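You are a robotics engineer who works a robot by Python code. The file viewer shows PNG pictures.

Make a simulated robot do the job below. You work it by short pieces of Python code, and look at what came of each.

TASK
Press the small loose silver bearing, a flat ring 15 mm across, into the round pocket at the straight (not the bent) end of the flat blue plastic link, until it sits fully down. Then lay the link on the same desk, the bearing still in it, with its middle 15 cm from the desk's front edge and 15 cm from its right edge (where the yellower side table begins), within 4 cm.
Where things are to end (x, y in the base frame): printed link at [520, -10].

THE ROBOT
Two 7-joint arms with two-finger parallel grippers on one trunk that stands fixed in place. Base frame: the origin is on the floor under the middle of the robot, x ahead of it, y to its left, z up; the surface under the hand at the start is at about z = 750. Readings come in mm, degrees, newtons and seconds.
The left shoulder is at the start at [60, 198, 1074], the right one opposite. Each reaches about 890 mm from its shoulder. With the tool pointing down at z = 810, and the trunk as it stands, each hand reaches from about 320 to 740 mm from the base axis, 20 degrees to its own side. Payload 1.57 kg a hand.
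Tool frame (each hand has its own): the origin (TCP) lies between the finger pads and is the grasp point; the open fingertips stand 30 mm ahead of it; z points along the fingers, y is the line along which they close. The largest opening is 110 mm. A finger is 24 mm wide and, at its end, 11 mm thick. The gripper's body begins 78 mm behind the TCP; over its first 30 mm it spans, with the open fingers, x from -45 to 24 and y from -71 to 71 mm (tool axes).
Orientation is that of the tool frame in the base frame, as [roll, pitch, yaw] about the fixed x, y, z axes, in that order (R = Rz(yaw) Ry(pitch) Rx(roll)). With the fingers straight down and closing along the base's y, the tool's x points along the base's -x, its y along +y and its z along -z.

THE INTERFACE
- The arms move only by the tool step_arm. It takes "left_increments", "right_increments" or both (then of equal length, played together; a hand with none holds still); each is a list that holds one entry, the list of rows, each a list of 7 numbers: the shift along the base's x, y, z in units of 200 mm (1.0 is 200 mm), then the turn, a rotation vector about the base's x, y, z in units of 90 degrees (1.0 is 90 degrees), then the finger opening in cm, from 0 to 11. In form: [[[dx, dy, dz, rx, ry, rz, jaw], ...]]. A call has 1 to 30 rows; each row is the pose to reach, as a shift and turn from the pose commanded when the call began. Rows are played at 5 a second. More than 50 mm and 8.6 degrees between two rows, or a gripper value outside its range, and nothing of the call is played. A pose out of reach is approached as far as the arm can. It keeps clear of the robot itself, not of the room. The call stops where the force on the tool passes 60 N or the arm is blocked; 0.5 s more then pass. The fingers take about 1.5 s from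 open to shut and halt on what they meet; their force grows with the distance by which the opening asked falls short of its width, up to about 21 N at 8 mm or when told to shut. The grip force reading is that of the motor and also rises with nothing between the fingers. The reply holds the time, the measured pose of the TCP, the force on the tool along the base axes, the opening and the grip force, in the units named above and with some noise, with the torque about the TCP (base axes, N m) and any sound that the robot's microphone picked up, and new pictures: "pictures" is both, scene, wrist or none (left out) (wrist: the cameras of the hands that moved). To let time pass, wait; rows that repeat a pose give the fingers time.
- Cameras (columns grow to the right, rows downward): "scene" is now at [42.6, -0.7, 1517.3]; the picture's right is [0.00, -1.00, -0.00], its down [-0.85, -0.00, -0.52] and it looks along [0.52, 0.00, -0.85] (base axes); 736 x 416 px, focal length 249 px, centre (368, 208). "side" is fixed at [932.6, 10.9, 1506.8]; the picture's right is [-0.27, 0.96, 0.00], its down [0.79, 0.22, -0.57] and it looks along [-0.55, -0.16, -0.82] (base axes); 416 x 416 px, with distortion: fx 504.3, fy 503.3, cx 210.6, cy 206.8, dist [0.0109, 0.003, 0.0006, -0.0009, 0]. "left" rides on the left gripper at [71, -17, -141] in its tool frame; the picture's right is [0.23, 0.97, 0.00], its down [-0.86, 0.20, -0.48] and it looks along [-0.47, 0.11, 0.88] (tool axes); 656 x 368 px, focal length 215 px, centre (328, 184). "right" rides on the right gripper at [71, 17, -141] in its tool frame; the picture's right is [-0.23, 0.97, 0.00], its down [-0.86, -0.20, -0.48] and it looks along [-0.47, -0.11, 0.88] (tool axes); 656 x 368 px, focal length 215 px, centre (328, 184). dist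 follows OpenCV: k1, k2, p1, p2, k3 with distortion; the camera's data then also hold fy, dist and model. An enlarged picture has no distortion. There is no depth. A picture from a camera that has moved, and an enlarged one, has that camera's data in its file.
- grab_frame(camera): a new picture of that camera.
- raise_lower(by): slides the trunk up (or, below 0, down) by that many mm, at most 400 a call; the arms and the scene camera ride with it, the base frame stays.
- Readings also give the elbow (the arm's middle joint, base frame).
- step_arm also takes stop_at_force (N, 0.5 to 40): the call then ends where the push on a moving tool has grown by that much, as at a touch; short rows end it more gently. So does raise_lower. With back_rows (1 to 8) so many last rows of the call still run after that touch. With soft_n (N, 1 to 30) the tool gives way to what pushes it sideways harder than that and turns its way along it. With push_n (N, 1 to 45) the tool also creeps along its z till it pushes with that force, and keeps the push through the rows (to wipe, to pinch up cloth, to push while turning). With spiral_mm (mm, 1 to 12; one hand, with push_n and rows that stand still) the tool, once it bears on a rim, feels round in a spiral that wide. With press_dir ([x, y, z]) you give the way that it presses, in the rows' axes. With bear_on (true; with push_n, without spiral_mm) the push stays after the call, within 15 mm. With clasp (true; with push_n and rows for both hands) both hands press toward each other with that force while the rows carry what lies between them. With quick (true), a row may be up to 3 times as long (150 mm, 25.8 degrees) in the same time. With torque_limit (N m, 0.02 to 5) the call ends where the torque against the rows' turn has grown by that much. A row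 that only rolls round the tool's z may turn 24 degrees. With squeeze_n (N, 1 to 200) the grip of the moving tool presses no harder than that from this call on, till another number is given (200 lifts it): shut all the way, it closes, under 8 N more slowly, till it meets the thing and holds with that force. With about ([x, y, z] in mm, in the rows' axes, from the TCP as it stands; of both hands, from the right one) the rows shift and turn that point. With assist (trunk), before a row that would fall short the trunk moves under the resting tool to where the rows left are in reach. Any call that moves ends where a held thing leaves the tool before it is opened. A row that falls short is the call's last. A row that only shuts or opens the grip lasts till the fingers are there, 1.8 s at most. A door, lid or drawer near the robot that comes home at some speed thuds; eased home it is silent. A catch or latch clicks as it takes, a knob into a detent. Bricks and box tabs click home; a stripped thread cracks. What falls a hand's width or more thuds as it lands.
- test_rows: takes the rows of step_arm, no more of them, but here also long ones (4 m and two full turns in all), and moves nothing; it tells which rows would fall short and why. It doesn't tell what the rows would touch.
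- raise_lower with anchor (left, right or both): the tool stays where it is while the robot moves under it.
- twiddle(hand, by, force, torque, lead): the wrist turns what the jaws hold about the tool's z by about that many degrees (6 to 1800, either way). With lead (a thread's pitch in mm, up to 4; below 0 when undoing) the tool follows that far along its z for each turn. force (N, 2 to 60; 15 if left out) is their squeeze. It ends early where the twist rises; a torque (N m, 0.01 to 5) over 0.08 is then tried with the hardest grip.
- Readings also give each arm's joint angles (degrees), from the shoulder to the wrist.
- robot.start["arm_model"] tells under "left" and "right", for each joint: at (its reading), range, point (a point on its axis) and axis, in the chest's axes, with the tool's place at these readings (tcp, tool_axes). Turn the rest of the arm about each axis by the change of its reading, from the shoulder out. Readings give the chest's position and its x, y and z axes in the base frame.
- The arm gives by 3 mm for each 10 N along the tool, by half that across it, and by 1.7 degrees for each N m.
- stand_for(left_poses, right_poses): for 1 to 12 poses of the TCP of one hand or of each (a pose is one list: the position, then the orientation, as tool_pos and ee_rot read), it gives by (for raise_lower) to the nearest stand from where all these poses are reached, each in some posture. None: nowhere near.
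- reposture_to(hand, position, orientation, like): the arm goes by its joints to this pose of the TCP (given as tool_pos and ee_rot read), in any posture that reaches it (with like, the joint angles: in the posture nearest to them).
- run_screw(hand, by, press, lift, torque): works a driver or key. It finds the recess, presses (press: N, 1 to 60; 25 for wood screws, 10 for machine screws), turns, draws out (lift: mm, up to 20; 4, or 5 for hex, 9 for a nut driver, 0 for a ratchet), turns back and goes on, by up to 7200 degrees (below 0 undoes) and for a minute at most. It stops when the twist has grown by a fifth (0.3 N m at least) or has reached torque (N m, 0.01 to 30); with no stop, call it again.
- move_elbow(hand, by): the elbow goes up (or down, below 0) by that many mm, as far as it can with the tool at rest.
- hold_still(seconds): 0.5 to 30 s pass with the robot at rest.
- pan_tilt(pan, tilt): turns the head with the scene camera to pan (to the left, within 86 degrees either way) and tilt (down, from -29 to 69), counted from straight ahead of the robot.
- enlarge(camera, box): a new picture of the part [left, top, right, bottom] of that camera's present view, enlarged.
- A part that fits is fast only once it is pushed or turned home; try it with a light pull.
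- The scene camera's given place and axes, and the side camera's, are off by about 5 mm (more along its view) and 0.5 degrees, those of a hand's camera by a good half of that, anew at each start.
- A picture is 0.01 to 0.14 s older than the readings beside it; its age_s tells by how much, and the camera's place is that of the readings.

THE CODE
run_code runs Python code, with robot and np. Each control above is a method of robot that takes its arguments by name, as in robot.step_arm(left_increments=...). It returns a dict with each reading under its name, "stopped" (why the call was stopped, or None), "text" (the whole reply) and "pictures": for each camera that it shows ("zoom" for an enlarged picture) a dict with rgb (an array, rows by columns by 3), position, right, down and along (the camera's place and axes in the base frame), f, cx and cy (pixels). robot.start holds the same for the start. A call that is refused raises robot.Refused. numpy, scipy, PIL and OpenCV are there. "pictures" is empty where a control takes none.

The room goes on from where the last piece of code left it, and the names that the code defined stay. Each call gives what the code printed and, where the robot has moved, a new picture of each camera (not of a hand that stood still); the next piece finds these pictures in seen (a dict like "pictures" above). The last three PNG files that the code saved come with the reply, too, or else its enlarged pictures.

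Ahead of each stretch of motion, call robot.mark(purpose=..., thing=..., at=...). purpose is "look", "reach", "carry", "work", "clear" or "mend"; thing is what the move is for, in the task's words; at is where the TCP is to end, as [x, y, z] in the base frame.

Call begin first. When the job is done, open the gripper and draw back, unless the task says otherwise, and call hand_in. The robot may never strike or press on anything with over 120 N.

Request:
begin()

```text
The code runs in /workdir/runs/start0.
t: 0.0
left_tool_pos: [557.4, 116.1, 970.2]
left_ee_rot: [-180.0, 0.0, -180.0]
left_contact_force: [-0.1, 0.0, 0.0]
left_torque: [0.0, -0.01, 0.02]
left_opening: 110.1
left_grip_force: 0.0
left_joint angles: [-24.5, 34.6, -14.6, 85.3, -12.5, 65.8, 17.7]
left_elbow: [249.0, 207.8, 1320.5]
right_tool_pos: [387.9, -336.2, 1003.9]
right_ee_rot: [179.9, 0.0, 179.9]
right_contact_force: [-0.1, 0.1, 0.3]
right_torque: [0.03, -0.01, -0.01]
right_opening: 109.8
right_grip_force: 0.1
right_joint angles: [39.7, -5.2, 26.3, 117.8, -19.2, 63.4, -5.3]
right_elbow: [75.2, -298.3, 1366.6]
trunk travel left (down, up): [-522.0, 68.0]
chest position: [2.1, -0.0, 1073.6]
chest axes: [[1.0, 0.0002, -0.0015], [-0.0002, 1.0, 0.0005], [0.0015, -0.0005, 1.0]]
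head pan, tilt: [0.0, 58.4]
at 0 s; pictures: scene, right, left, side
```

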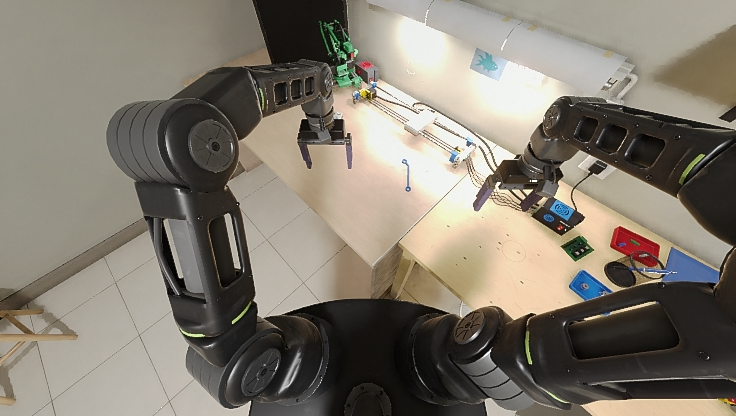

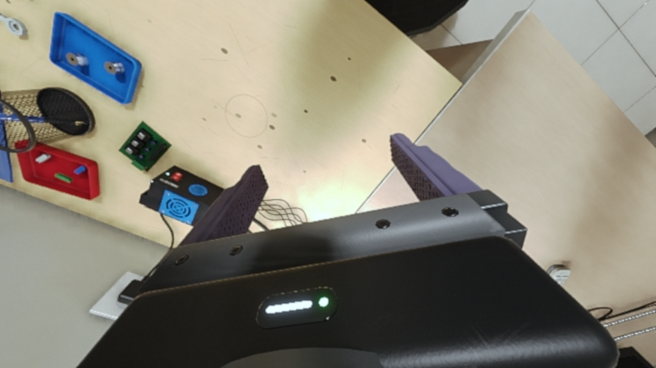

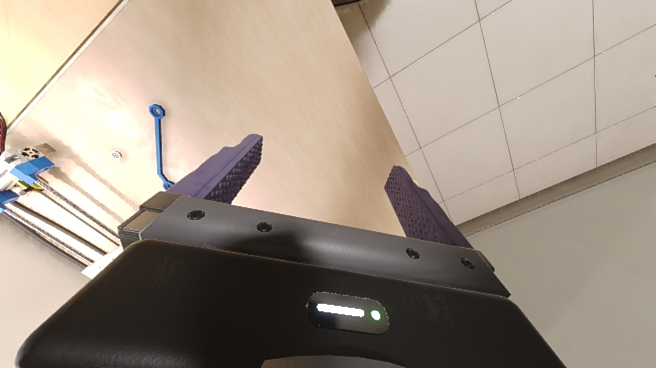

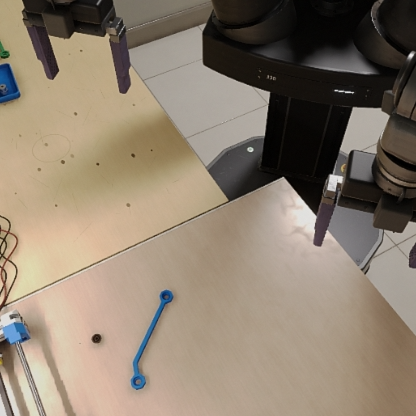

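```python
from PIL import Image
import cv2
S=robot.start
print(S.keys())
for k,p in S['pictures'].items():
    print(k,{a:b for a,b in p.items() if a!='rgb'})
z1=robot.enlarge(camera='side',box=[80,275,200,395])['pictures']['zoom']
z2=robot.enlarge(camera='scene',box=[385,145,455,200])['pictures']['zoom']
z3=robot.enlarge(camera='left',box=[95,90,205,200])['pictures']['zoom']
for z in (z1,z2,z3): print({a:b for a,b in z.items() if a!='rgb'},z['rgb'].shape)
print(S['arm_model'])
```

```text
dict_keys(['stopped', 'text', 't', 'left_tool_pos', 'left_ee_rot', 'left_contact_force', 'left_torque', 'left_opening', 'left_grip_force', 'left_joint angles', 'left_elbow', 'right_tool_pos', 'right_ee_rot', 'right_contact_force', 'right_torque', 'right_opening', 'right_grip_force', 'right_joint angles', 'right_elbow', 'trunk travel left (down, up)', 'chest position', 'chest axes', 'head pan, tilt', 'pictures', 'arm_model'])
scene {'position': array([ 4.2600e+01, -7.0000e-01,  1.5173e+03]), 'right': array([ 7.e-04, -1.e+00, -5.e-04]), 'down': array([-8.529e-01, -3.000e-04, -5.220e-01]), 'along': array([ 5.220e-01,  8.000e-04, -8.529e-01]), 'f': 248.8, 'cx': 368.0, 'cy': 208.0, 'age_s': 0.11}
right {'position': array([ 315.6, -319.3, 1145.7]), 'right': array([0.2263, 0.974 , 0.001 ]), 'down': array([ 0.8548, -0.199 ,  0.4794]), 'along': array([ 0.4671, -0.1077, -0.8776]), 'f': 214.6, 'cx': 328.0, 'cy': 184.0, 'age_s': 0.135}
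left {'position': array([ 488.1,   99.5, 1112.3]), 'right': array([-0.2268,  0.974 ,  0.    ]), 'down': array([0.8553, 0.1992, 0.4782]), 'along': array([ 0.4658,  0.1086, -0.8782]), 'f': 214.6, 'cx': 328.0, 'cy': 184.0, 'age_s': 0.128}
side {'position': array([ 932.6,   10.9, 1506.8]), 'right': array([-0.2706,  0.9627,  0.    ]), 'down': array([ 0.7885,  0.2216, -0.5737]), 'along': array([-0.5523, -0.1552, -0.819 ]), 'f': 504.3, 'cx': 210.6, 'cy': 206.8, 'fy': 503.3, 'dist': array([ 0.0109,  0.003 ,  0.0006, -0.0009,  0.    ]), 'model': 'radial', 'age_s': 0.114}
{'position': array([ 932.6,   10.9, 1506.8]), 'right': array([-0.2706,  0.9627,  0.    ]), 'down': array([ 0.7885,  0.2216, -0.5737]), 'along': array([-0.5523, -0.1552, -0.819 ]), 'f': 1749.4, 'cx': 452.2, 'cy': -236.7, 'age_s': 0.114} (416, 416, 3)
{'position': array([ 4.2600e+01, -7.0000e-01,  1.5173e+03]), 'right': array([ 7.e-04, -1.e+00, -5.e-04]), 'down': array([-8.529e-01, -3.000e-04, -5.220e-01]), 'along': array([ 5.220e-01,  8.000e-04, -8.529e-01]), 'f': 1882.0, 'cx': -25.3, 'cy': 476.5, 'age_s': 0.11} (416, 736, 3)
{'position': array([ 488.1,   99.5, 1112.3]), 'right': array([-0.2268,  0.974 ,  0.    ]), 'down': array([0.8553, 0.1992, 0.4782]), 'along': array([ 0.4658,  0.1086, -0.8782]), 'f': 718.0, 'cx': 923.5, 'cy': 314.5, 'age_s': 0.128} (368, 656, 3)
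{'left': {'at': [-24.54, 34.56, -14.61, 85.28, -12.48, 65.83, 17.73], 'range': [[-129.0, 129.0], [-84.0, 118.0], [-147.0, 147.0], [2.0, 147.0], [-164.0, 164.0], [-81.0, 81.0], [-172.0, 172.0]], 'point': [[58.6, 144.0, -150.3], [58.4, 199.0, 0.2], [105.9, 204.7, 79.2], [246.8, 207.7, 246.3], [356.2, 181.0, 234.8], [554.3, 117.7, 142.0], [554.5, 117.6, 72.0]], 'axis': [[-0.0014, 0.3434, 0.9392], [0.4159, 0.8543, -0.3117], [-0.5147, -0.0615, -0.8552], [0.2133, 0.9569, -0.1972], [-0.87, 0.2779, 0.4074], [0.3044, 0.9526, 0.0002], [-0.0023, 0.0005, 1.0]], 'slides': [False, False, False, False, False, False, False], 'tcp': [554.9, 117.5, -101.0], 'tool_axes': [[-1.0, -0.0001, -0.0023], [-0.0001, 1.0, -0.0005], [0.0023, -0.0005, -1.0]]}, 'right': {'at': [39.71, -5.19, 26.32, 117.75, -19.23, 63.4, -5.28], 'range': [[-129.0, 129.0], [-84.0, 118.0], [-147.0, 147.0], [2.0, 147.0], [-164.0, 164.0], [-81.0, 81.0], [-172.0, 172.0]], 'point': [[58.6, -143.0, -150.2], [58.4, -197.8, 0.4], [51.8, -224.3, 88.7], [71.5, -294.9, 294.7], [181.1, -316.9, 277.4], [384.2, -335.5, 175.9], [384.3, -335.5, 105.9]], 'axis': [[0.0014, 0.3424, -0.9396], [0.6385, 0.7228, 0.2644], [-0.071, -0.2867, 0.9554], [0.2325, 0.9266, 0.2954], [0.8915, -0.0817, -0.4457], [0.0915, 0.9958, 0.0006], [0.0024, 0.0004, -1.0]], 'slides': [False, False, False, False, False, False, False], 'tcp': [384.7, -335.4, -67.1], 'tool_axes': [[-1.0, -0.0005, -0.0024], [-0.0005, 1.0, 0.0004], [0.0024, 0.0004, -1.0]]}}
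at 0 s; pictures: 002_zoom.png, 003_zoom.png, 004_zoom.png
```

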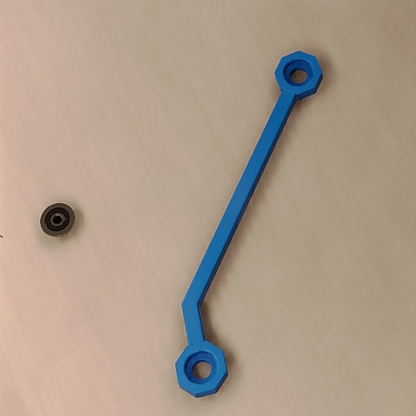

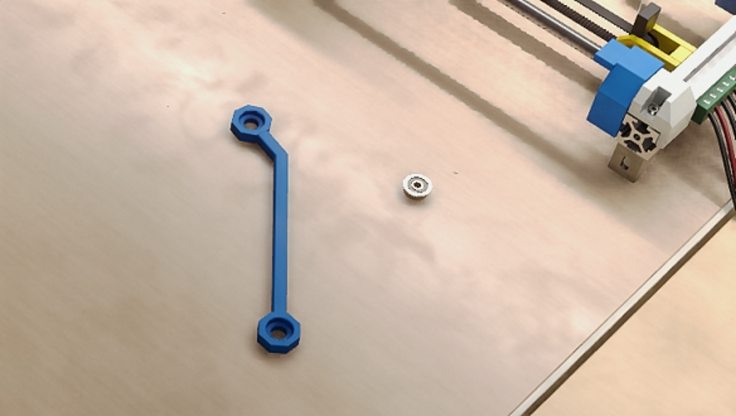

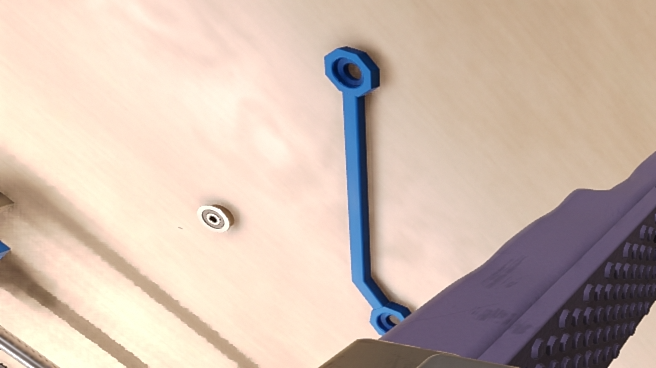

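```python
def ray(p,u,v):
    d=p['along']+p['right']*(u-p['cx'])/p['f']+p['down']*(v-p['cy'])/p.get('fy',p['f'])
    return np.array(p['position'],float),d/np.linalg.norm(d)
def onz(p,u,v,z):
    o,d=ray(p,u,v); return o+d*(z-o[2])/d[2]
def tri(rs):
    A=np.zeros((3,3));b=np.zeros(3)
    for o,d in rs:
        M=np.eye(3)-np.outer(d,d);A+=M;b+=M@o
    x=np.linalg.solve(A,b)
    return x,[np.linalg.norm(np.cross(x-o,d)) for o,d in rs]
def proj(p,X):
    d=np.array(X)-p['position']; zz=d@p['along']
    return np.stack([p['cx']+p['f']*(d@p['right'])/zz,p['cy']+p.get('fy',p['f'])*(d@p['down'])/zz],-1)
np.set_printoptions(precision=2,suppress=True)
for name,pts in dict(bear=[(57.5,218.5),(417,184.5),(213.5,218)],pocket=[(298,72),(278.5,328),(349,71)],bent=[(199,366),(251,120),(389,319)]).items():
    rs=[ray(z,*q) for z,q in zip((z1,z2,z3),pts)]
    print(name,tri(rs),[onz(z,*q,755) for z,q in zip((z1,z2,z3),pts)])
a=robot.enlarge(camera='left',box=[102,143,132,167])['pictures']['zoom']
b=robot.enlarge(camera='left',box=[142,99,172,123])['pictures']['zoom']
c=robot.enlarge(camera='scene',box=[400,160,440,195])['pictures']['zoom']
```

```text
bear (array([ 706.39, -238.24,  743.7 ]), [np.float64(1.2170804284155845), np.float64(6.292411822836196), np.float64(6.545088016999806)]) [array([ 710.48, -233.48,  755.  ]), array([ 688.85, -231.92,  755.  ]), array([ 706.13, -234.62,  755.  ])]
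pocket (array([ 609.79, -156.42,  744.23]), [np.float64(0.7922634065491831), np.float64(5.25706671141218), np.float64(5.6614639408725225)]) [array([ 614.55, -153.27,  755.  ]), array([ 596.08, -151.51,  755.  ]), array([ 610.78, -154.05,  755.  ])]
bent (array([ 750.74, -153.28,  744.51]), [np.float64(0.9392290447768855), np.float64(6.016530473273345), np.float64(5.99674599276356)]) [array([ 754.03, -150.45,  755.  ]), array([ 733.7 , -148.24,  755.  ]), array([ 749.38, -151.66,  755.  ])]
at 0 s; pictures: 005_zoom.png, 006_zoom.png, 007_zoom.png
```

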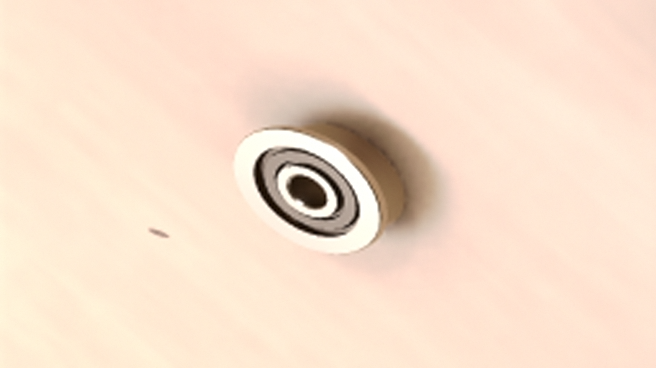

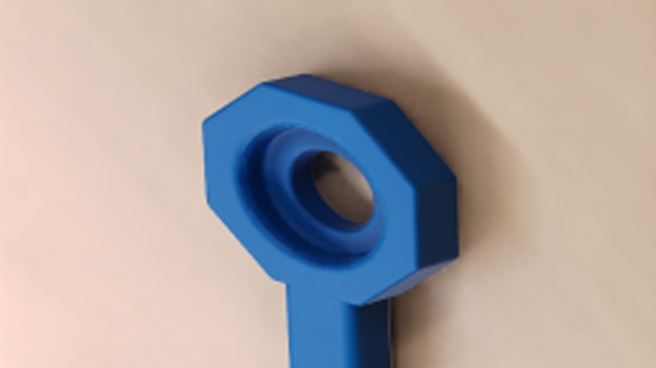

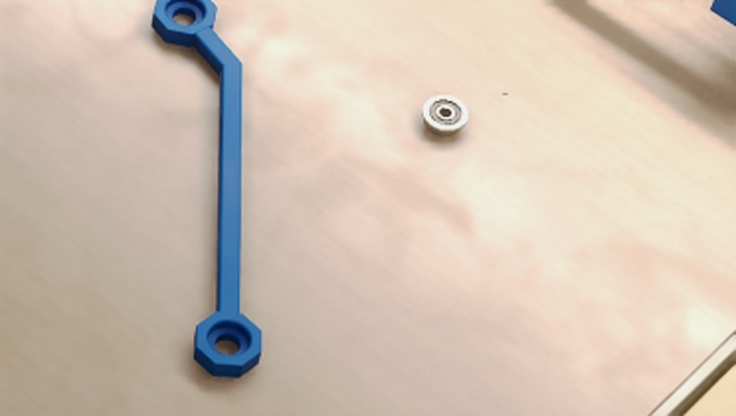

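```python
P=S['pictures']
print('corner',onz(P['side'],284,178,750),onz(P['scene'],374,266,750),onz(P['right'],529,10,750))
print('tri',tri([ray(P['side'],284,178),ray(P['right'],529,10)]))
print('edge right',onz(P['side'],0,307,750),'front',onz(P['side'],416,338,750))
print('plotter',tri([ray(P['side'],15,328),ray(P['scene'],453,155),ray(P['left'],30,168)]))
print('back',onz(P['scene'],500,148,750),onz(P['scene'],385,82,750),onz(P['scene'],640,225,750))
for z in (900,1000,1100,1200): print(z,onz(P['scene'],500,52,z),onz(P['scene'],595,92,z),onz(P['scene'],430,27,z))
for pose in ([707,-235,782,180,0,180],[707,-235,860,180,0,180],[611,-154,790,180,0,180],[680,-160,783,180,0,180],[520,-10,783,180,0,180]):
    print(pose,robot.stand_for(right_poses=[pose])['text'])
a=robot.enlarge(camera='scene',box=[330,0,660,230])['pictures']['zoom']
b=robot.enlarge(camera='side',box=[15,0,145,110])['pictures']['zoom']
c=robot.enlarge(camera='scene',box=[285,115,370,180])['pictures']['zoom']
```

```text
corner [319.59 -15.82 750.  ] [297.05 -19.11 750.  ] [311.21 -17.24 750.  ]
tri (array([312.5 , -14.74, 743.93]), [np.float64(2.156250991837996), np.float64(2.156250991837892)])
edge right [ 703.65 -405.21  750.  ] front [575.54 241.15 750.  ]
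plotter (array([ 739.03, -341.48,  788.96]), [np.float64(3.715963186451429), np.float64(6.125285657065213), np.float64(2.7722172465912327)])
back [ 810.72 -559.52  750.  ] [1286.26  -88.53  750.  ] [ 443.45 -943.49  750.  ]
900 [1283.56 -622.33  900.  ] [ 973.94 -923.08  900.  ] [1532.98 -324.4   900.  ]
1000 [1082.53 -521.63 1000.  ] [ 823.06 -773.66 1000.  ] [1291.55 -271.96 1000.  ]
1100 [ 881.5  -420.93 1100.  ] [ 672.19 -624.23 1100.  ] [1050.11 -219.53 1100.  ]
1200 [ 680.47 -320.23 1200.  ] [ 521.32 -474.81 1200.  ] [ 808.68 -167.09 1200.  ]
[707, -235, 782, 180, 0, 180] by: None
[707, -235, 860, 180, 0, 180] by: None
[611, -154, 790, 180, 0, 180] by: 0.0
[680, -160, 783, 180, 0, 180] by: None
[520, -10, 783, 180, 0, 180] by: 0.0
at 0 s; pictures: scene, side, 013_zoom.png, 014_zoom.png, 015_zoom.png
```

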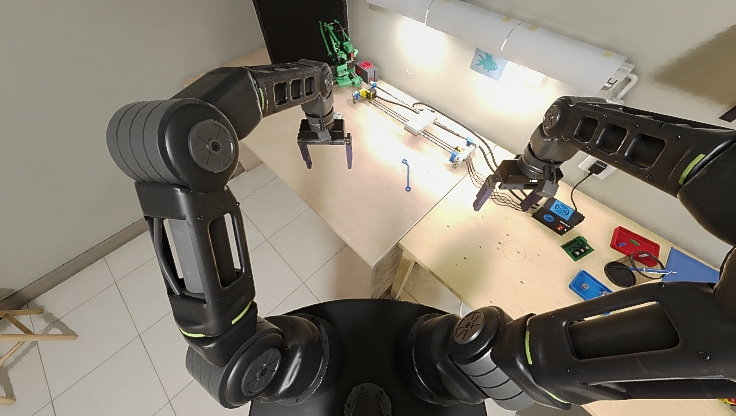

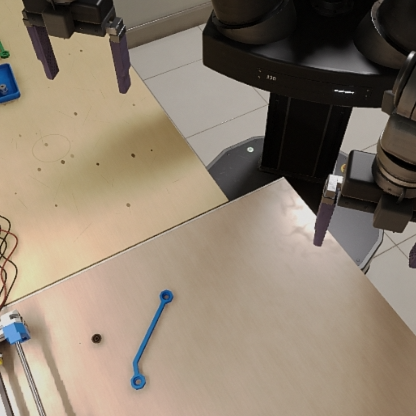

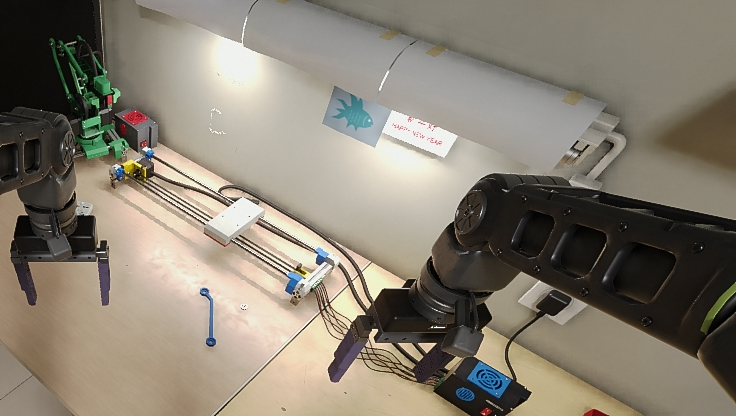

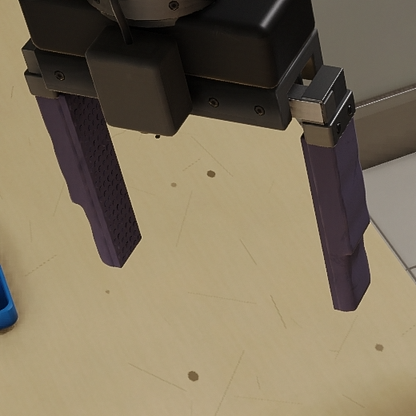

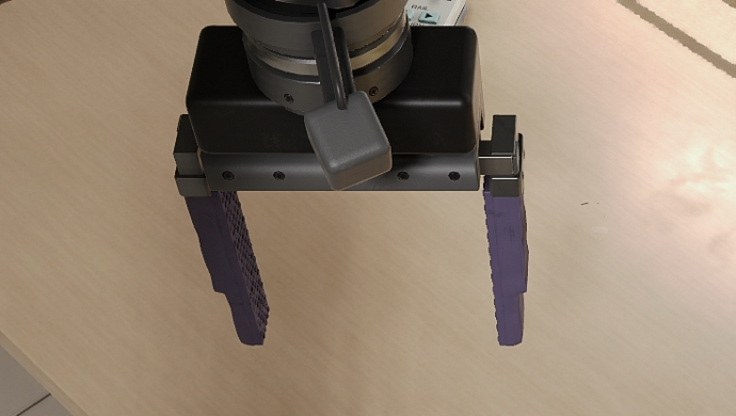

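```python
from scipy.spatial.transform import Rotation as Rot
def R_of(e): return Rot.from_euler('xyz',e,degrees=True).as_matrix()
def e_of(R): return Rot.from_matrix(R).as_euler('xyz',degrees=True)
R0=R_of([180,0,180])
def Rt(t,yaw=0): return Rot.from_euler('z',yaw,degrees=True).as_matrix()@Rot.from_euler('y',-t,degrees=True).as_matrix()@R0
print(Rt(10)[:,2])
for t in (0,3,5,7,9,12,15,20):
    R=Rt(t); tip=np.array([709,-236,750.]); tcp=tip-30*R[:,2]
    out=[robot.stand_for(right_poses=[list(map(float,list(tcp+[0,0,h])+list(e_of(R))))])['text'] for h in (0,50)]
    d=(tcp-np.array(S['right_tool_pos']))/200
    rv=Rot.from_matrix(R@R_of(S['right_ee_rot']).T).as_rotvec(degrees=True)/90
    print(t,tcp,out,robot.test_rows(right_increments=[[list(map(float,[*d,*rv,4]))]])['text'])
a=robot.enlarge(camera='right',box=[200,150,300,230])['pictures']['zoom']
b=robot.enlarge(camera='right',box=[370,120,470,200])['pictures']['zoom']
c=robot.enlarge(camera='side',box=[295,195,355,255])['pictures']['zoom']
```

```text
[ 0.17  0.   -0.98]
0 [ 709. -236.  780.] ['by: None', 'by: None'] every row is in reach
3 [ 707.43 -236.    779.96] ['by: None', 'by: None'] every row is in reach
5 [ 706.39 -236.    779.89] ['by: None', 'by: None'] every row is in reach
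7 [ 705.34 -236.    779.78] ['by: None', 'by: None'] every row is in reach
9 [ 704.31 -236.    779.63] ['by: 0.0', 'by: 0.0'] every row is in reach
12 [ 702.76 -236.    779.34] ['by: 0.0', 'by: 0.0'] every row is in reach
15 [ 701.24 -236.    778.98] ['by: 0.0', 'by: 0.0'] every row is in reach
20 [ 698.74 -236.    778.19] ['by: 0.0', 'by: 0.0'] every row is in reach
at 0 s; pictures: scene, side, 041_zoom.png, 042_zoom.png, 043_zoom.png
```

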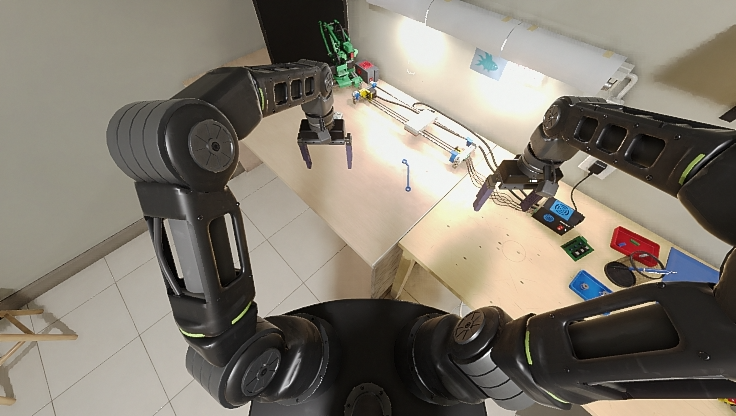

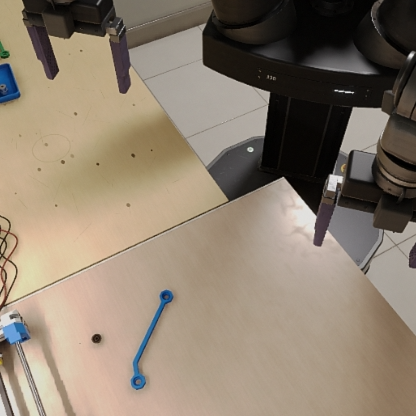

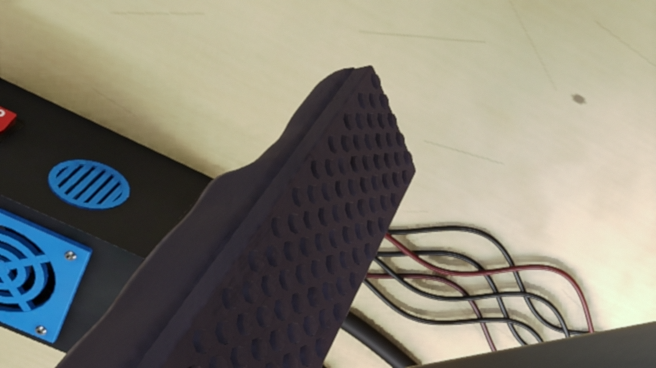

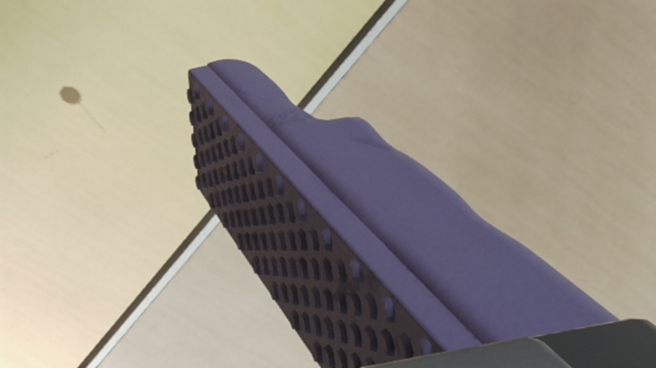

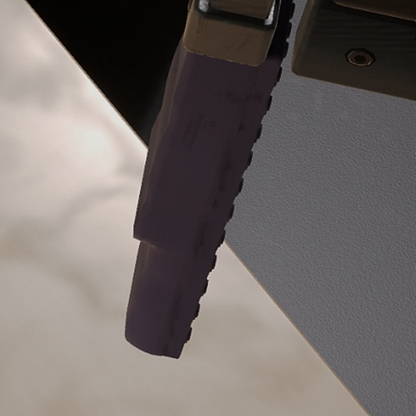

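```python
for z in (775,830,880):
  for x in (710,715,720,725,730,740):
    d=(np.array([x,-236,z])-np.array(S['right_tool_pos']))/200
    print(z,x,robot.test_rows(right_increments=[[list(map(float,[*d,0,0,0,4]))]])['text'][:150])
Rr=R_of(S['right_ee_rot']);pr=np.array(S['right_tool_pos'])
for z,pts in ((a,[(372,66),(415,170)]),(b,[(189,69),(197,187)])):
    print(z['position'],z['f'])
    for q in pts:
        o,d=ray(z,*q); o=Rr.T@(o-pr); d=Rr.T@d
        print(o,o+d*(30-o[2])/d[2])
am=S['arm_model']['right']
def fk(q):
    T=np.eye(4); pts=[]
    for i in range(7):
        p=np.array(am['point'][i]);ax=np.array(am['axis'][i])
        pts.append((T@np.r_[p,1])[:3])
        R=Rot.from_rotvec(ax/np.linalg.norm(ax)*np.radians(q[i]-am['at'][i])).as_matrix()
        M=np.eye(4);M[:3,:3]=R;M[:3,3]=p-R@p;T=T@M
    return (T@np.r_[am['tcp'],1])[:3],T[:3,:3]@np.array(am['tool_axes']).T,pts
for e in (2,10,20,30,40,50,60):
    q=list(am['at']);q[3]=e;pts=fk(q)[2];print(e,np.linalg.norm(pts[5]-pts[1]))
```

```text
775 710 right hand would fall short: row 1 (row 1: joint 6 at its end (1 is at the shoulder); short by 4.0 mm and 0.0 degrees; no clear posture reaches the la
775 715 right hand would fall short: row 1 (row 1: joint 6 at its end (1 is at the shoulder); short by 10.0 mm and 0.0 degrees; no clear posture reaches the l
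775 720 right hand would fall short: row 1 (row 1: joint 6 at its end (1 is at the shoulder); short by 16.0 mm and 0.0 degrees; no clear posture reaches the l
775 725 right hand would fall short: row 1 (row 1: joint 6 at its end (1 is at the shoulder); short by 21.0 mm and 0.0 degrees; no clear posture reaches the l
775 730 right hand would fall short: row 1 (row 1: joint 6 at its end (1 is at the shoulder); short by 27.0 mm and 0.0 degrees; no clear posture reaches the l
775 740 right hand would fall short: row 1 (row 1: joint 6 at its end (1 is at the shoulder); short by 41.0 mm and 0.0 degrees; no clear posture reaches the l
830 710 every row is in reach
830 715 right hand would fall short: row 1 (row 1: joint 6 at its end (1 is at the shoulder); short by 10.0 mm and 0.0 degrees; no clear posture reaches the l
830 720 right hand would fall short: row 1 (row 1: joint 6 at its end (1 is at the shoulder); short by 19.0 mm and 0.0 degrees; no clear posture reaches the l
830 725 right hand would fall short: row 1 (row 1: joint 6 at its end (1 is at the shoulder); short by 22.0 mm and 0.0 degrees; no clear posture reaches the l
830 730 right hand would fall short: row 1 (row 1: joint 6 at its end (1 is at the shoulder); short by 31.0 mm and 0.0 degrees; no clear posture reaches the l
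830 740 right hand would fall short: row 1 (row 1: joint 6 at its end (1 is at the shoulder); short by 42.0 mm and 0.0 degrees; no clear posture reaches the l
880 710 right hand would fall short: row 1 (row 1: joint 6 at its end (1 is at the shoulder); short by 15.0 mm and 0.0 degrees; no clear posture reaches the l
880 715 right hand would fall short: row 1 (row 1: joint 6 at its end (1 is at the shoulder); short by 19.0 mm and 0.0 degrees; no clear posture reaches the l
880 720 right hand would fall short: row 1 (row 1: joint 6 at its end (1 is at the shoulder); short by 27.0 mm and 0.0 degrees; no clear posture reaches the l
880 725 right hand would fall short: row 1 (row 1: joint 6 at its end (1 is at the shoulder); short by 30.0 mm and 0.0 degrees; no clear posture reaches the l
880 730 right hand would fall short: row 1 (row 1: joint 6 at its end (1 is at the shoulder); short by 34.0 mm and 0.0 degrees; no clear posture reaches the l
880 740 right hand would fall short: row 1 (row 1: joint 6 at its end (1 is at the shoulder); short by 54.0 mm and 0.0 degrees; no clear posture reaches the l
[ 315.6 -319.3 1145.7] 987.2
[  72.33   17.02 -141.77] [ 13.15 -57.78  30.  ]
[  72.33   17.02 -141.77] [ -9.99 -57.83  30.  ]
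[ 315.6 -319.3 1145.7] 987.2
[  72.33   17.02 -141.77] [13.74 54.78 30.  ]
[  72.33   17.02 -141.77] [-9.09 54.23 30.  ]
2 644.264031909284
10 646.9470433314342
20 645.8760390763348
30 639.898028547813
40 629.0587497406979
50 613.4411583452338
60 593.1648388480193
at 0 s; pictures: scene, side
```

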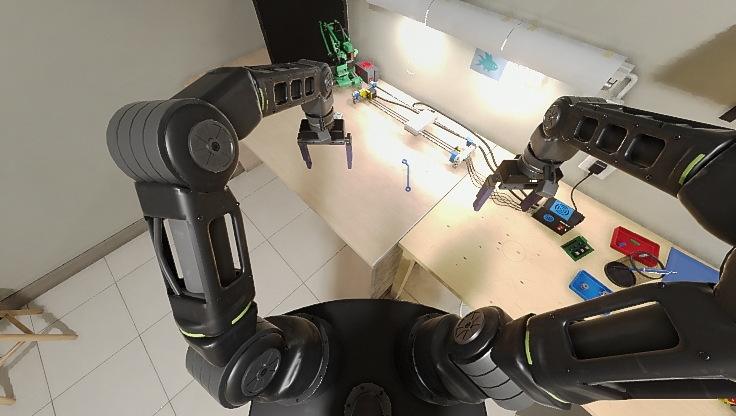

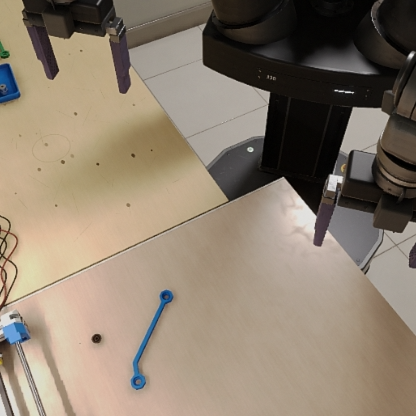

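```python
cal0=dict(a=a,b=b)
cmd={'right':[np.array(S['right_tool_pos'],float),R0.copy(),11.0],'left':[np.array(S['left_tool_pos'],float),R0.copy(),11.0]}
def rows_for(hand,poses):
    p0,Ra,_=cmd[hand]
    return [[float(x) for x in [*((np.array(p)-p0)/200),*(Rot.from_matrix(R@Ra.T).as_rotvec(degrees=True)/90),j]] for p,R,j in poses]
def ease(s): return 0.5-0.5*np.cos(np.pi*s)
def line(A,B,n,f=ease):
    rv=Rot.from_matrix(B[1]@A[1].T).as_rotvec()
    return [(np.array(A[0])+(np.array(B[0])-A[0])*f(i/n),Rot.from_rotvec(rv*f(i/n)).as_matrix()@A[1],A[2]+(B[2]-A[2])*i/n) for i in range(1,n+1)]
log=[]
def show(r,h='right'):
    print('t',r['t'],'stopped',r['stopped'])
    for k in ('tool_pos','ee_rot','contact_force','torque','opening','grip_force','joint angles'): print(' ',k,r[h+'_'+k])
    print('  chest',r['chest position'])
def play(poses,hand='right',**kw):
    r=robot.step_arm(**{hand+'_increments':[rows_for(hand,poses)]},**kw)
    cmd[hand]=[np.array(poses[-1][0],float),poses[-1][1],poses[-1][2]]
    log.append(r);show(r,hand);return r
RG=Rt(4)
ps=line(cmd['right'],[np.array([700,-236,825.]),RG,3.6],14)
print(robot.test_rows(right_increments=[rows_for('right',ps)])['text'])
robot.mark(purpose='reach',thing='silver bearing',at=[705,-236,782])
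r=play(ps)
print(r['text'])
```

```text
every row is in reach
t 4.0 stopped None
  tool_pos [697.2, -234.9, 826.9]
  ee_rot [-179.9, 4.0, 179.9]
  contact_force [-0.3, 0.2, -0.3]
  torque [-0.02, 0.01, -0.01]
  opening 35.8
  grip_force 0.0
  joint angles [12.2, 67.0, 22.8, 45.7, -44.0, 69.4, 11.9]
  chest [2.6, 0.7, 1073.8]
t: 4.0
left_tool_pos: [557.5, 116.2, 969.7]
left_ee_rot: [179.9, -0.1, -180.0]
left_contact_force: [0.5, -0.4, -0.2]
left_torque: [-0.04, 0.02, 0.01]
left_opening: 110.1
left_grip_force: 0.0
left_joint angles: [-24.6, 34.4, -14.6, 85.6, -12.5, 65.7, 17.8]
left_elbow: [246.6, 206.0, 1318.7]
right_tool_pos: [697.2, -234.9, 826.9]
right_ee_rot: [-179.9, 4.0, 179.9]
right_contact_force: [-0.3, 0.2, -0.3]
right_torque: [-0.02, 0.01, -0.01]
right_opening: 35.8
right_grip_force: 0.0
right_joint angles: [12.2, 67.0, 22.8, 45.7, -44.0, 69.4, 11.9]
right_elbow: [351.3, -272.8, 1144.6]
right joints allow a turn about the tool's z of: [170.0, -190.0]
trunk travel left (down, up): [-522.0, 68.0]
chest position: [2.6, 0.7, 1073.8]
chest axes: [[1.0, 0.0, -0.0025], [0.0, 1.0, 0.0003], [0.0025, -0.0003, 1.0]]
head pan, tilt: [0.0, 58.4]
at 4 s; pictures: scene, right, side
```

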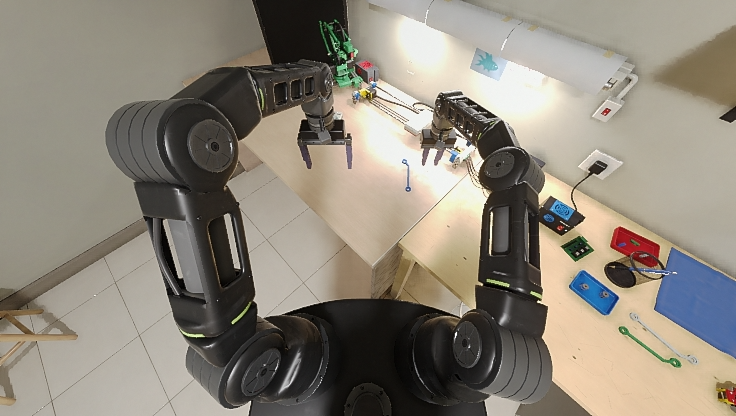

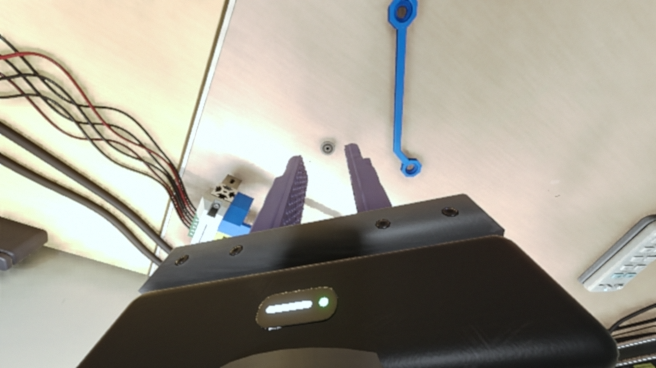

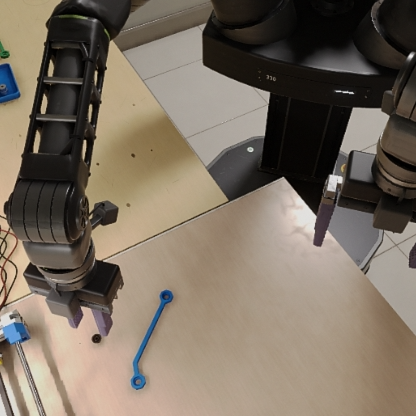

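```python
def zoom(cam,box):
    r=robot.enlarge(camera=cam,box=box);p=r['pictures']['zoom'];p['r']={k:v for k,v in r.items() if k!='pictures'};return p
h1=zoom('right',[285,132,371,180]);h2=zoom('right',[372,0,432,34]);h3=zoom('right',[380,148,440,182])
for p in (h1,h2,h3): print({a:b for a,b in p.items() if a not in('rgb','r')})
print(h1['r'])
```

```text
{'position': array([ 617.2, -216.2,  962.6]), 'right': array([0.23, 0.97, 0.02]), 'down': array([ 0.82, -0.2 ,  0.53]), 'along': array([ 0.52, -0.11, -0.84]), 'f': 1637.0, 'cx': 328.0, 'cy': 397.6, 'age_s': 0.118}
{'position': array([ 617.2, -216.2,  962.6]), 'right': array([0.23, 0.97, 0.02]), 'down': array([ 0.82, -0.2 ,  0.53]), 'along': array([ 0.52, -0.11, -0.84]), 'f': 2322.9, 'cx': -472.9, 'cy': 1991.5, 'age_s': 0.118}
{'position': array([ 617.2, -216.2,  962.6]), 'right': array([0.23, 0.97, 0.02]), 'down': array([ 0.82, -0.2 ,  0.53]), 'along': array([ 0.52, -0.11, -0.84]), 'f': 2322.9, 'cx': -559.5, 'cy': 389.6, 'age_s': 0.118}
{'stopped': None, 'text': '7.63 times; it has an f, cx and cy of its own', '7.63 times; it has an f, cx and cy of its own': ''}
at 4 s; pictures: 067_zoom.png, 068_zoom.png, 069_zoom.png
```

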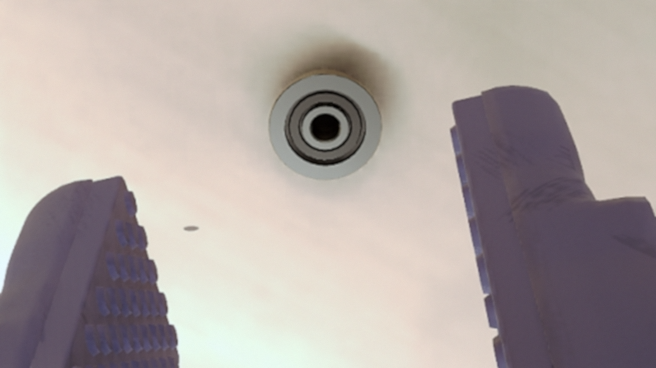

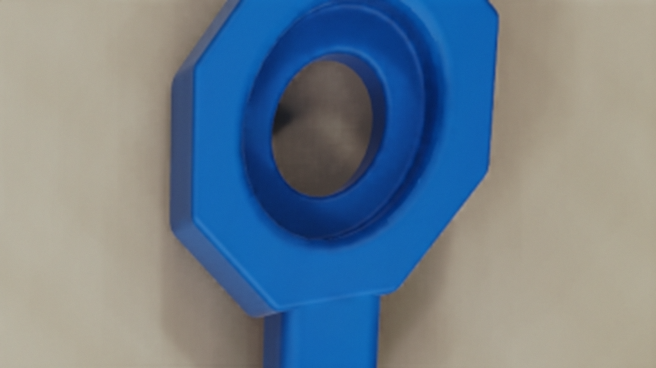

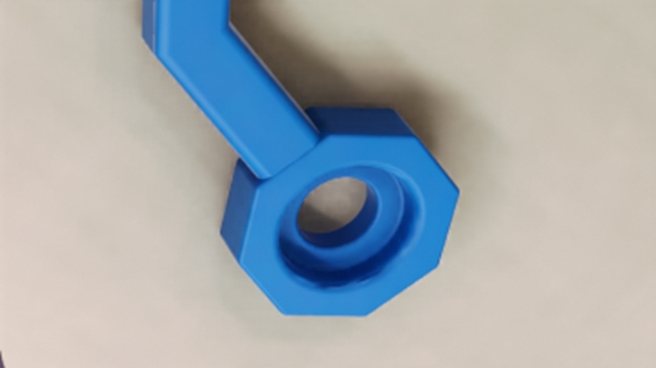

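```python
np.set_printoptions(precision=3,suppress=True)
def camR(p): return np.stack([p['right'],p['down'],p['along']],1)
def cray(p,u,v): return np.array([(u-p['cx'])/p['f'],(v-p['cy'])/p['f'],1])
for p,rr in ((cal0['a'],S),(h1,log[-1])):
    Rr=R_of(rr['right_ee_rot']);print(Rr.T@(p['position']-rr['right_tool_pos']));print((Rr.T@camR(p)).T)
Rtc=Rot.from_matrix([R_of(S['right_ee_rot']).T@camR(cal0['a']),R_of(log[-1]['right_ee_rot']).T@camR(h1)]).mean().as_matrix()
for nm,p,q,op in (('L',cal0['a'],(372,66),110),('R',cal0['b'],(189,69),110),('L',h1,(122,176),35.8),('R',h1,(452,102),35.8)):
    d=Rtc@cray(p,*q);print(nm,op,d/d[2]*171+[71,17,-141])
print('bearing',tri([ray(h1,325.5,127),ray(z3,213.5,218),ray(z1,57.5,218.5)]))
print('bent',tri([ray(h3,350,226),ray(z3,389,319),ray(z1,199,366)]))
print('pocket',tri([ray(h2,347,122),ray(z3,349,71),ray(z1,298,72)]))
for z in (750,755,760):
    A=onz(h2,347,122,z);B=onz(h3,350,226,z)
    print(z,onz(h1,325.5,127,z),np.linalg.norm(onz(h1,269,127,z)-onz(h1,382,127,z)),A,B,np.linalg.norm(A-B))
def ortho(p,c,z,half=15,s=20):
    n=int(2*half*s);g=(np.arange(n)-n/2+.5)/s
    X=np.stack([c[0]+g[:,None]+0*g[None,:],c[1]+0*g[:,None]+g[None,:],np.full((n,n),z)],-1)
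    uv=proj(p,X).astype(np.float32)-0.5
    return cv2.remap(p['rgb'],uv[...,0],uv[...,1],cv2.INTER_CUBIC)
def crop(p,box,k=4):
    im=Image.fromarray(p['rgb']).crop(box);return im.resize((im.width*k,im.height*k),Image.BICUBIC)
crop(h1,(250,50,400,200),5).save('c1.png')
```

```text
[  72.329   17.021 -141.771]
[[-0.225  0.974  0.001]
 [-0.855 -0.197 -0.48 ]
 [-0.467 -0.108  0.877]]
[  70.372   18.314 -140.984]
[[-0.228  0.974 -0.003]
 [-0.856 -0.202 -0.476]
 [-0.464 -0.106  0.88 ]]
L 110 [ 12.621 -57.07   30.   ]
R 110 [12.92 54.87 30.  ]
L 35.8 [ 12.774 -19.774  30.   ]
R 35.8 [12.832 17.444 30.   ]
bearing (array([ 707.341, -235.037,  751.314]), [np.float64(2.6049048176384737), np.float64(2.214192985498531), np.float64(1.9754181226867904)])
bent (array([ 751.105, -150.281,  753.699]), [np.float64(2.8259033645945713), np.float64(2.311178014512225), np.float64(2.6033704179386805)])
pocket (array([ 610.922, -152.852,  754.897]), [np.float64(3.2796034770951894), np.float64(1.0840043803762196), np.float64(3.374491682733203)])
750 [ 705.524 -233.648  750.   ] 15.728044188029058 [ 607.881 -149.531  750.   ] [ 752.081 -146.599  750.   ] 144.23023037010898
755 [ 703.447 -233.238  755.   ] 15.358146629514767 [ 608.1   -151.098  755.   ] [ 748.909 -148.236  755.   ] 140.8381741525618
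760 [ 701.37  -232.827  760.   ] 14.988249071000421 [ 608.319 -152.666  760.   ] [ 745.737 -149.873  760.   ] 137.44611793501454
at 4 s; pictures: c1.png
```

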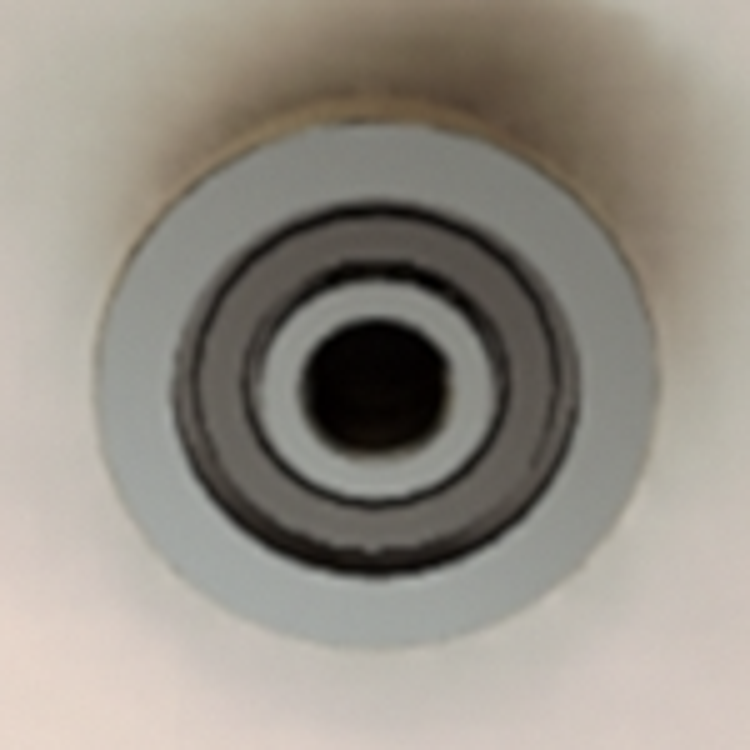

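```python
def fkb(r):
    p,R,_=fk(r['right_joint angles']);C=np.array(r['chest axes']).T
    return C@p+np.array(r['chest position'])
def camtcp(p): 
    R=camR(p)@Rtc.T;return p['position']-R@np.array([71,17,-141.])
print(fkb(S),fkb(log[-1]),camtcp(cal0['a']),camtcp(h1))
zs=[821,816,811,806,801,796,792]+list(np.arange(790,771,-1.5))
ps=[(np.array([700+3*min(1,(i+1)/6),-236+1.3*min(1,(i+1)/6),z]),RG,3.6) for i,z in enumerate(zs)]
print(robot.test_rows(right_increments=[rows_for('right',ps)])['text'])
r=play(ps,stop_at_force=2.0)
g1=zoom('right',[285,132,371,180])
print(fkb(r),camtcp(g1))
```

```text
[ 386.47  -335.098 1005.534] [ 697.43  -232.845  827.715] [ 386.855 -336.368 1004.84 ] [ 697.549 -233.399  826.743]
every row is in reach
t 8.0 stopped stopped in row 17 (right hand): the force on the tool changed by as much as was asked; the commanded pose now lies on the row's line, as far along as the tool got
  tool_pos [701.5, -235.6, 780.5]
  ee_rot [-180.0, 3.8, 179.9]
  contact_force [0.2, 0.4, 0.1]
  torque [0.01, -0.04, 0.0]
  opening 35.8
  grip_force 0.0
  joint angles [12.5, 72.4, 21.4, 42.4, -44.2, 66.4, 10.9]
  chest [2.6, 0.7, 1073.8]
[ 700.438 -232.867  782.243] [ 700.769 -236.069  781.829]
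at 8 s; pictures: scene, right, side, 072_zoom.png
```

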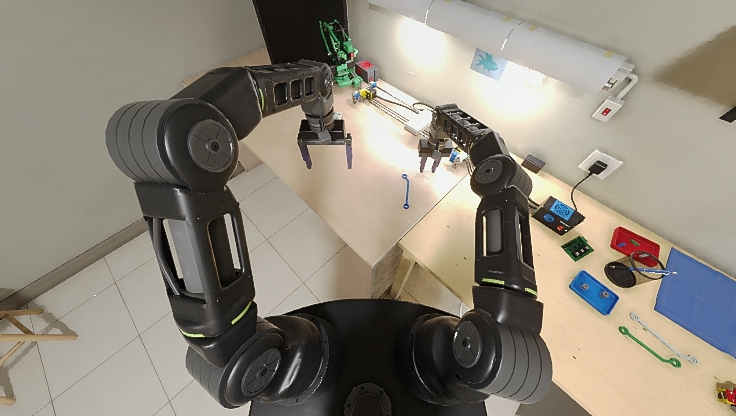

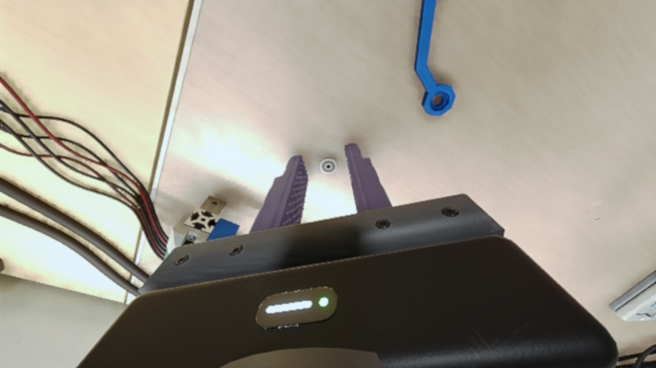

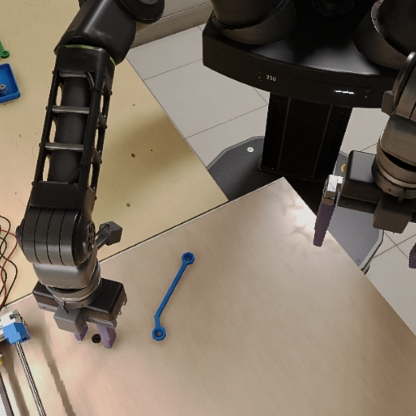

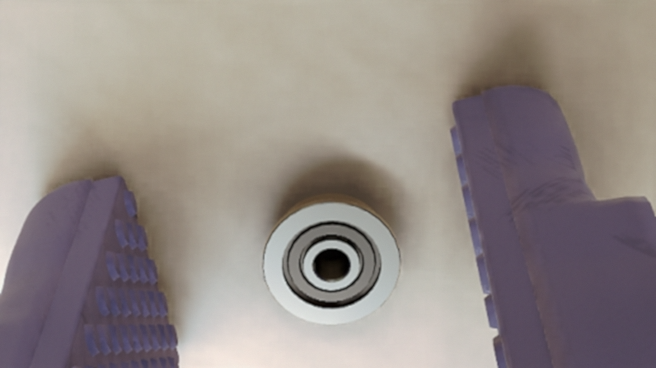

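```python
CT=np.array([71,17,-141.])
def tray(p,u,v): return Rtc@cray(p,u,v)
crop(g1,(250,185,410,345),5).save('c1.png')
d=tray(g1,331.5,263.5)
for w in (137,138,139):
    print(w,CT+d*15*g1['f']/w)
print(CT+d/d[2]*165.5, 'diam',138*165.5/d[2]/g1['f'])
s1=zoom('side',[120,240,230,350]);Image.fromarray(s1['rgb']).save('c2.png')
g2=zoom('right',[405,80,470,120]);Image.fromarray(g2['rgb']).save('c3.png')
print(onz(seen['side'],188,259,757),onz(seen['side'],158,333,757),onz(P['side'],166,296,757),onz(P['side'],138,381,757))
```

```text
137 [ 0.041  1.072 23.473]
138 [ 0.555  1.188 22.281]
139 [ 1.062  1.302 21.107]
[-0.402  0.973 24.5  ] diam 15.203805264040051
[ 541.362 -138.769  757.   ] [ 678.452 -144.882  757.   ] [ 616.106 -152.849  757.   ] [ 755.436 -149.066  757.   ]
at 8 s; pictures: c1.png, c2.png, c3.png
```

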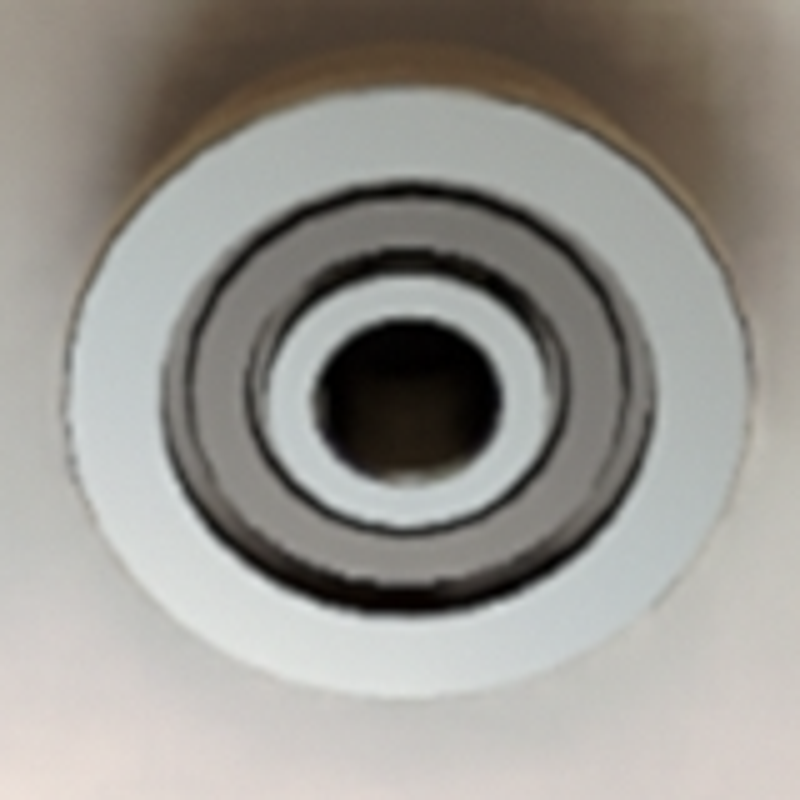

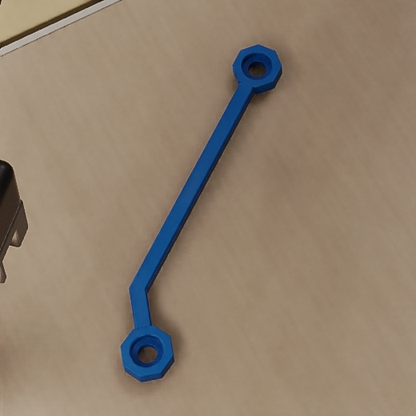

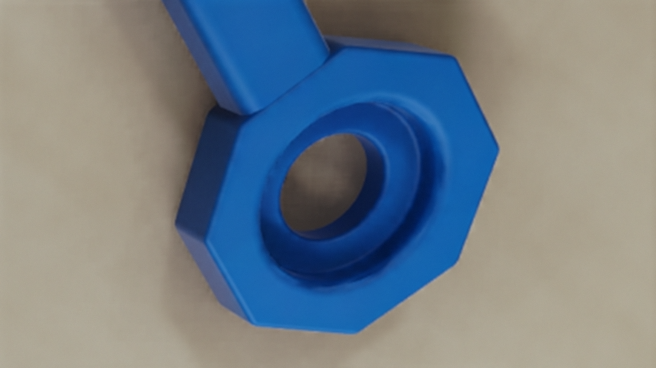

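```python
cmd['right'][0]=np.array([703,-234.7,779.5])
A=cmd['right'];B=[A[0]+[0.5,2.1,1.5],RG,2.2]
r=play(line(A,B,3))
g3=zoom('right',[285,132,371,180]);g4=zoom('right',[405,80,470,120])
print(fkb(r),camtcp(g3))
s2=zoom('side',[70,310,125,365])
```

```text
t 9.5 stopped None
  tool_pos [703.1, -232.5, 782.2]
  ee_rot [179.9, 4.2, 179.9]
  contact_force [0.0, 0.9, 0.5]
  torque [0.04, 0.0, -0.01]
  opening 22.2
  grip_force 0.0
  joint angles [12.4, 72.0, 21.4, 43.0, -44.2, 66.0, 11.3]
  chest [2.7, 0.8, 1073.8]
[ 701.314 -230.7    784.159] [ 702.278 -233.186  783.542]
at 10 s; pictures: scene, right, side, 077_zoom.png, 078_zoom.png, 079_zoom.png
```

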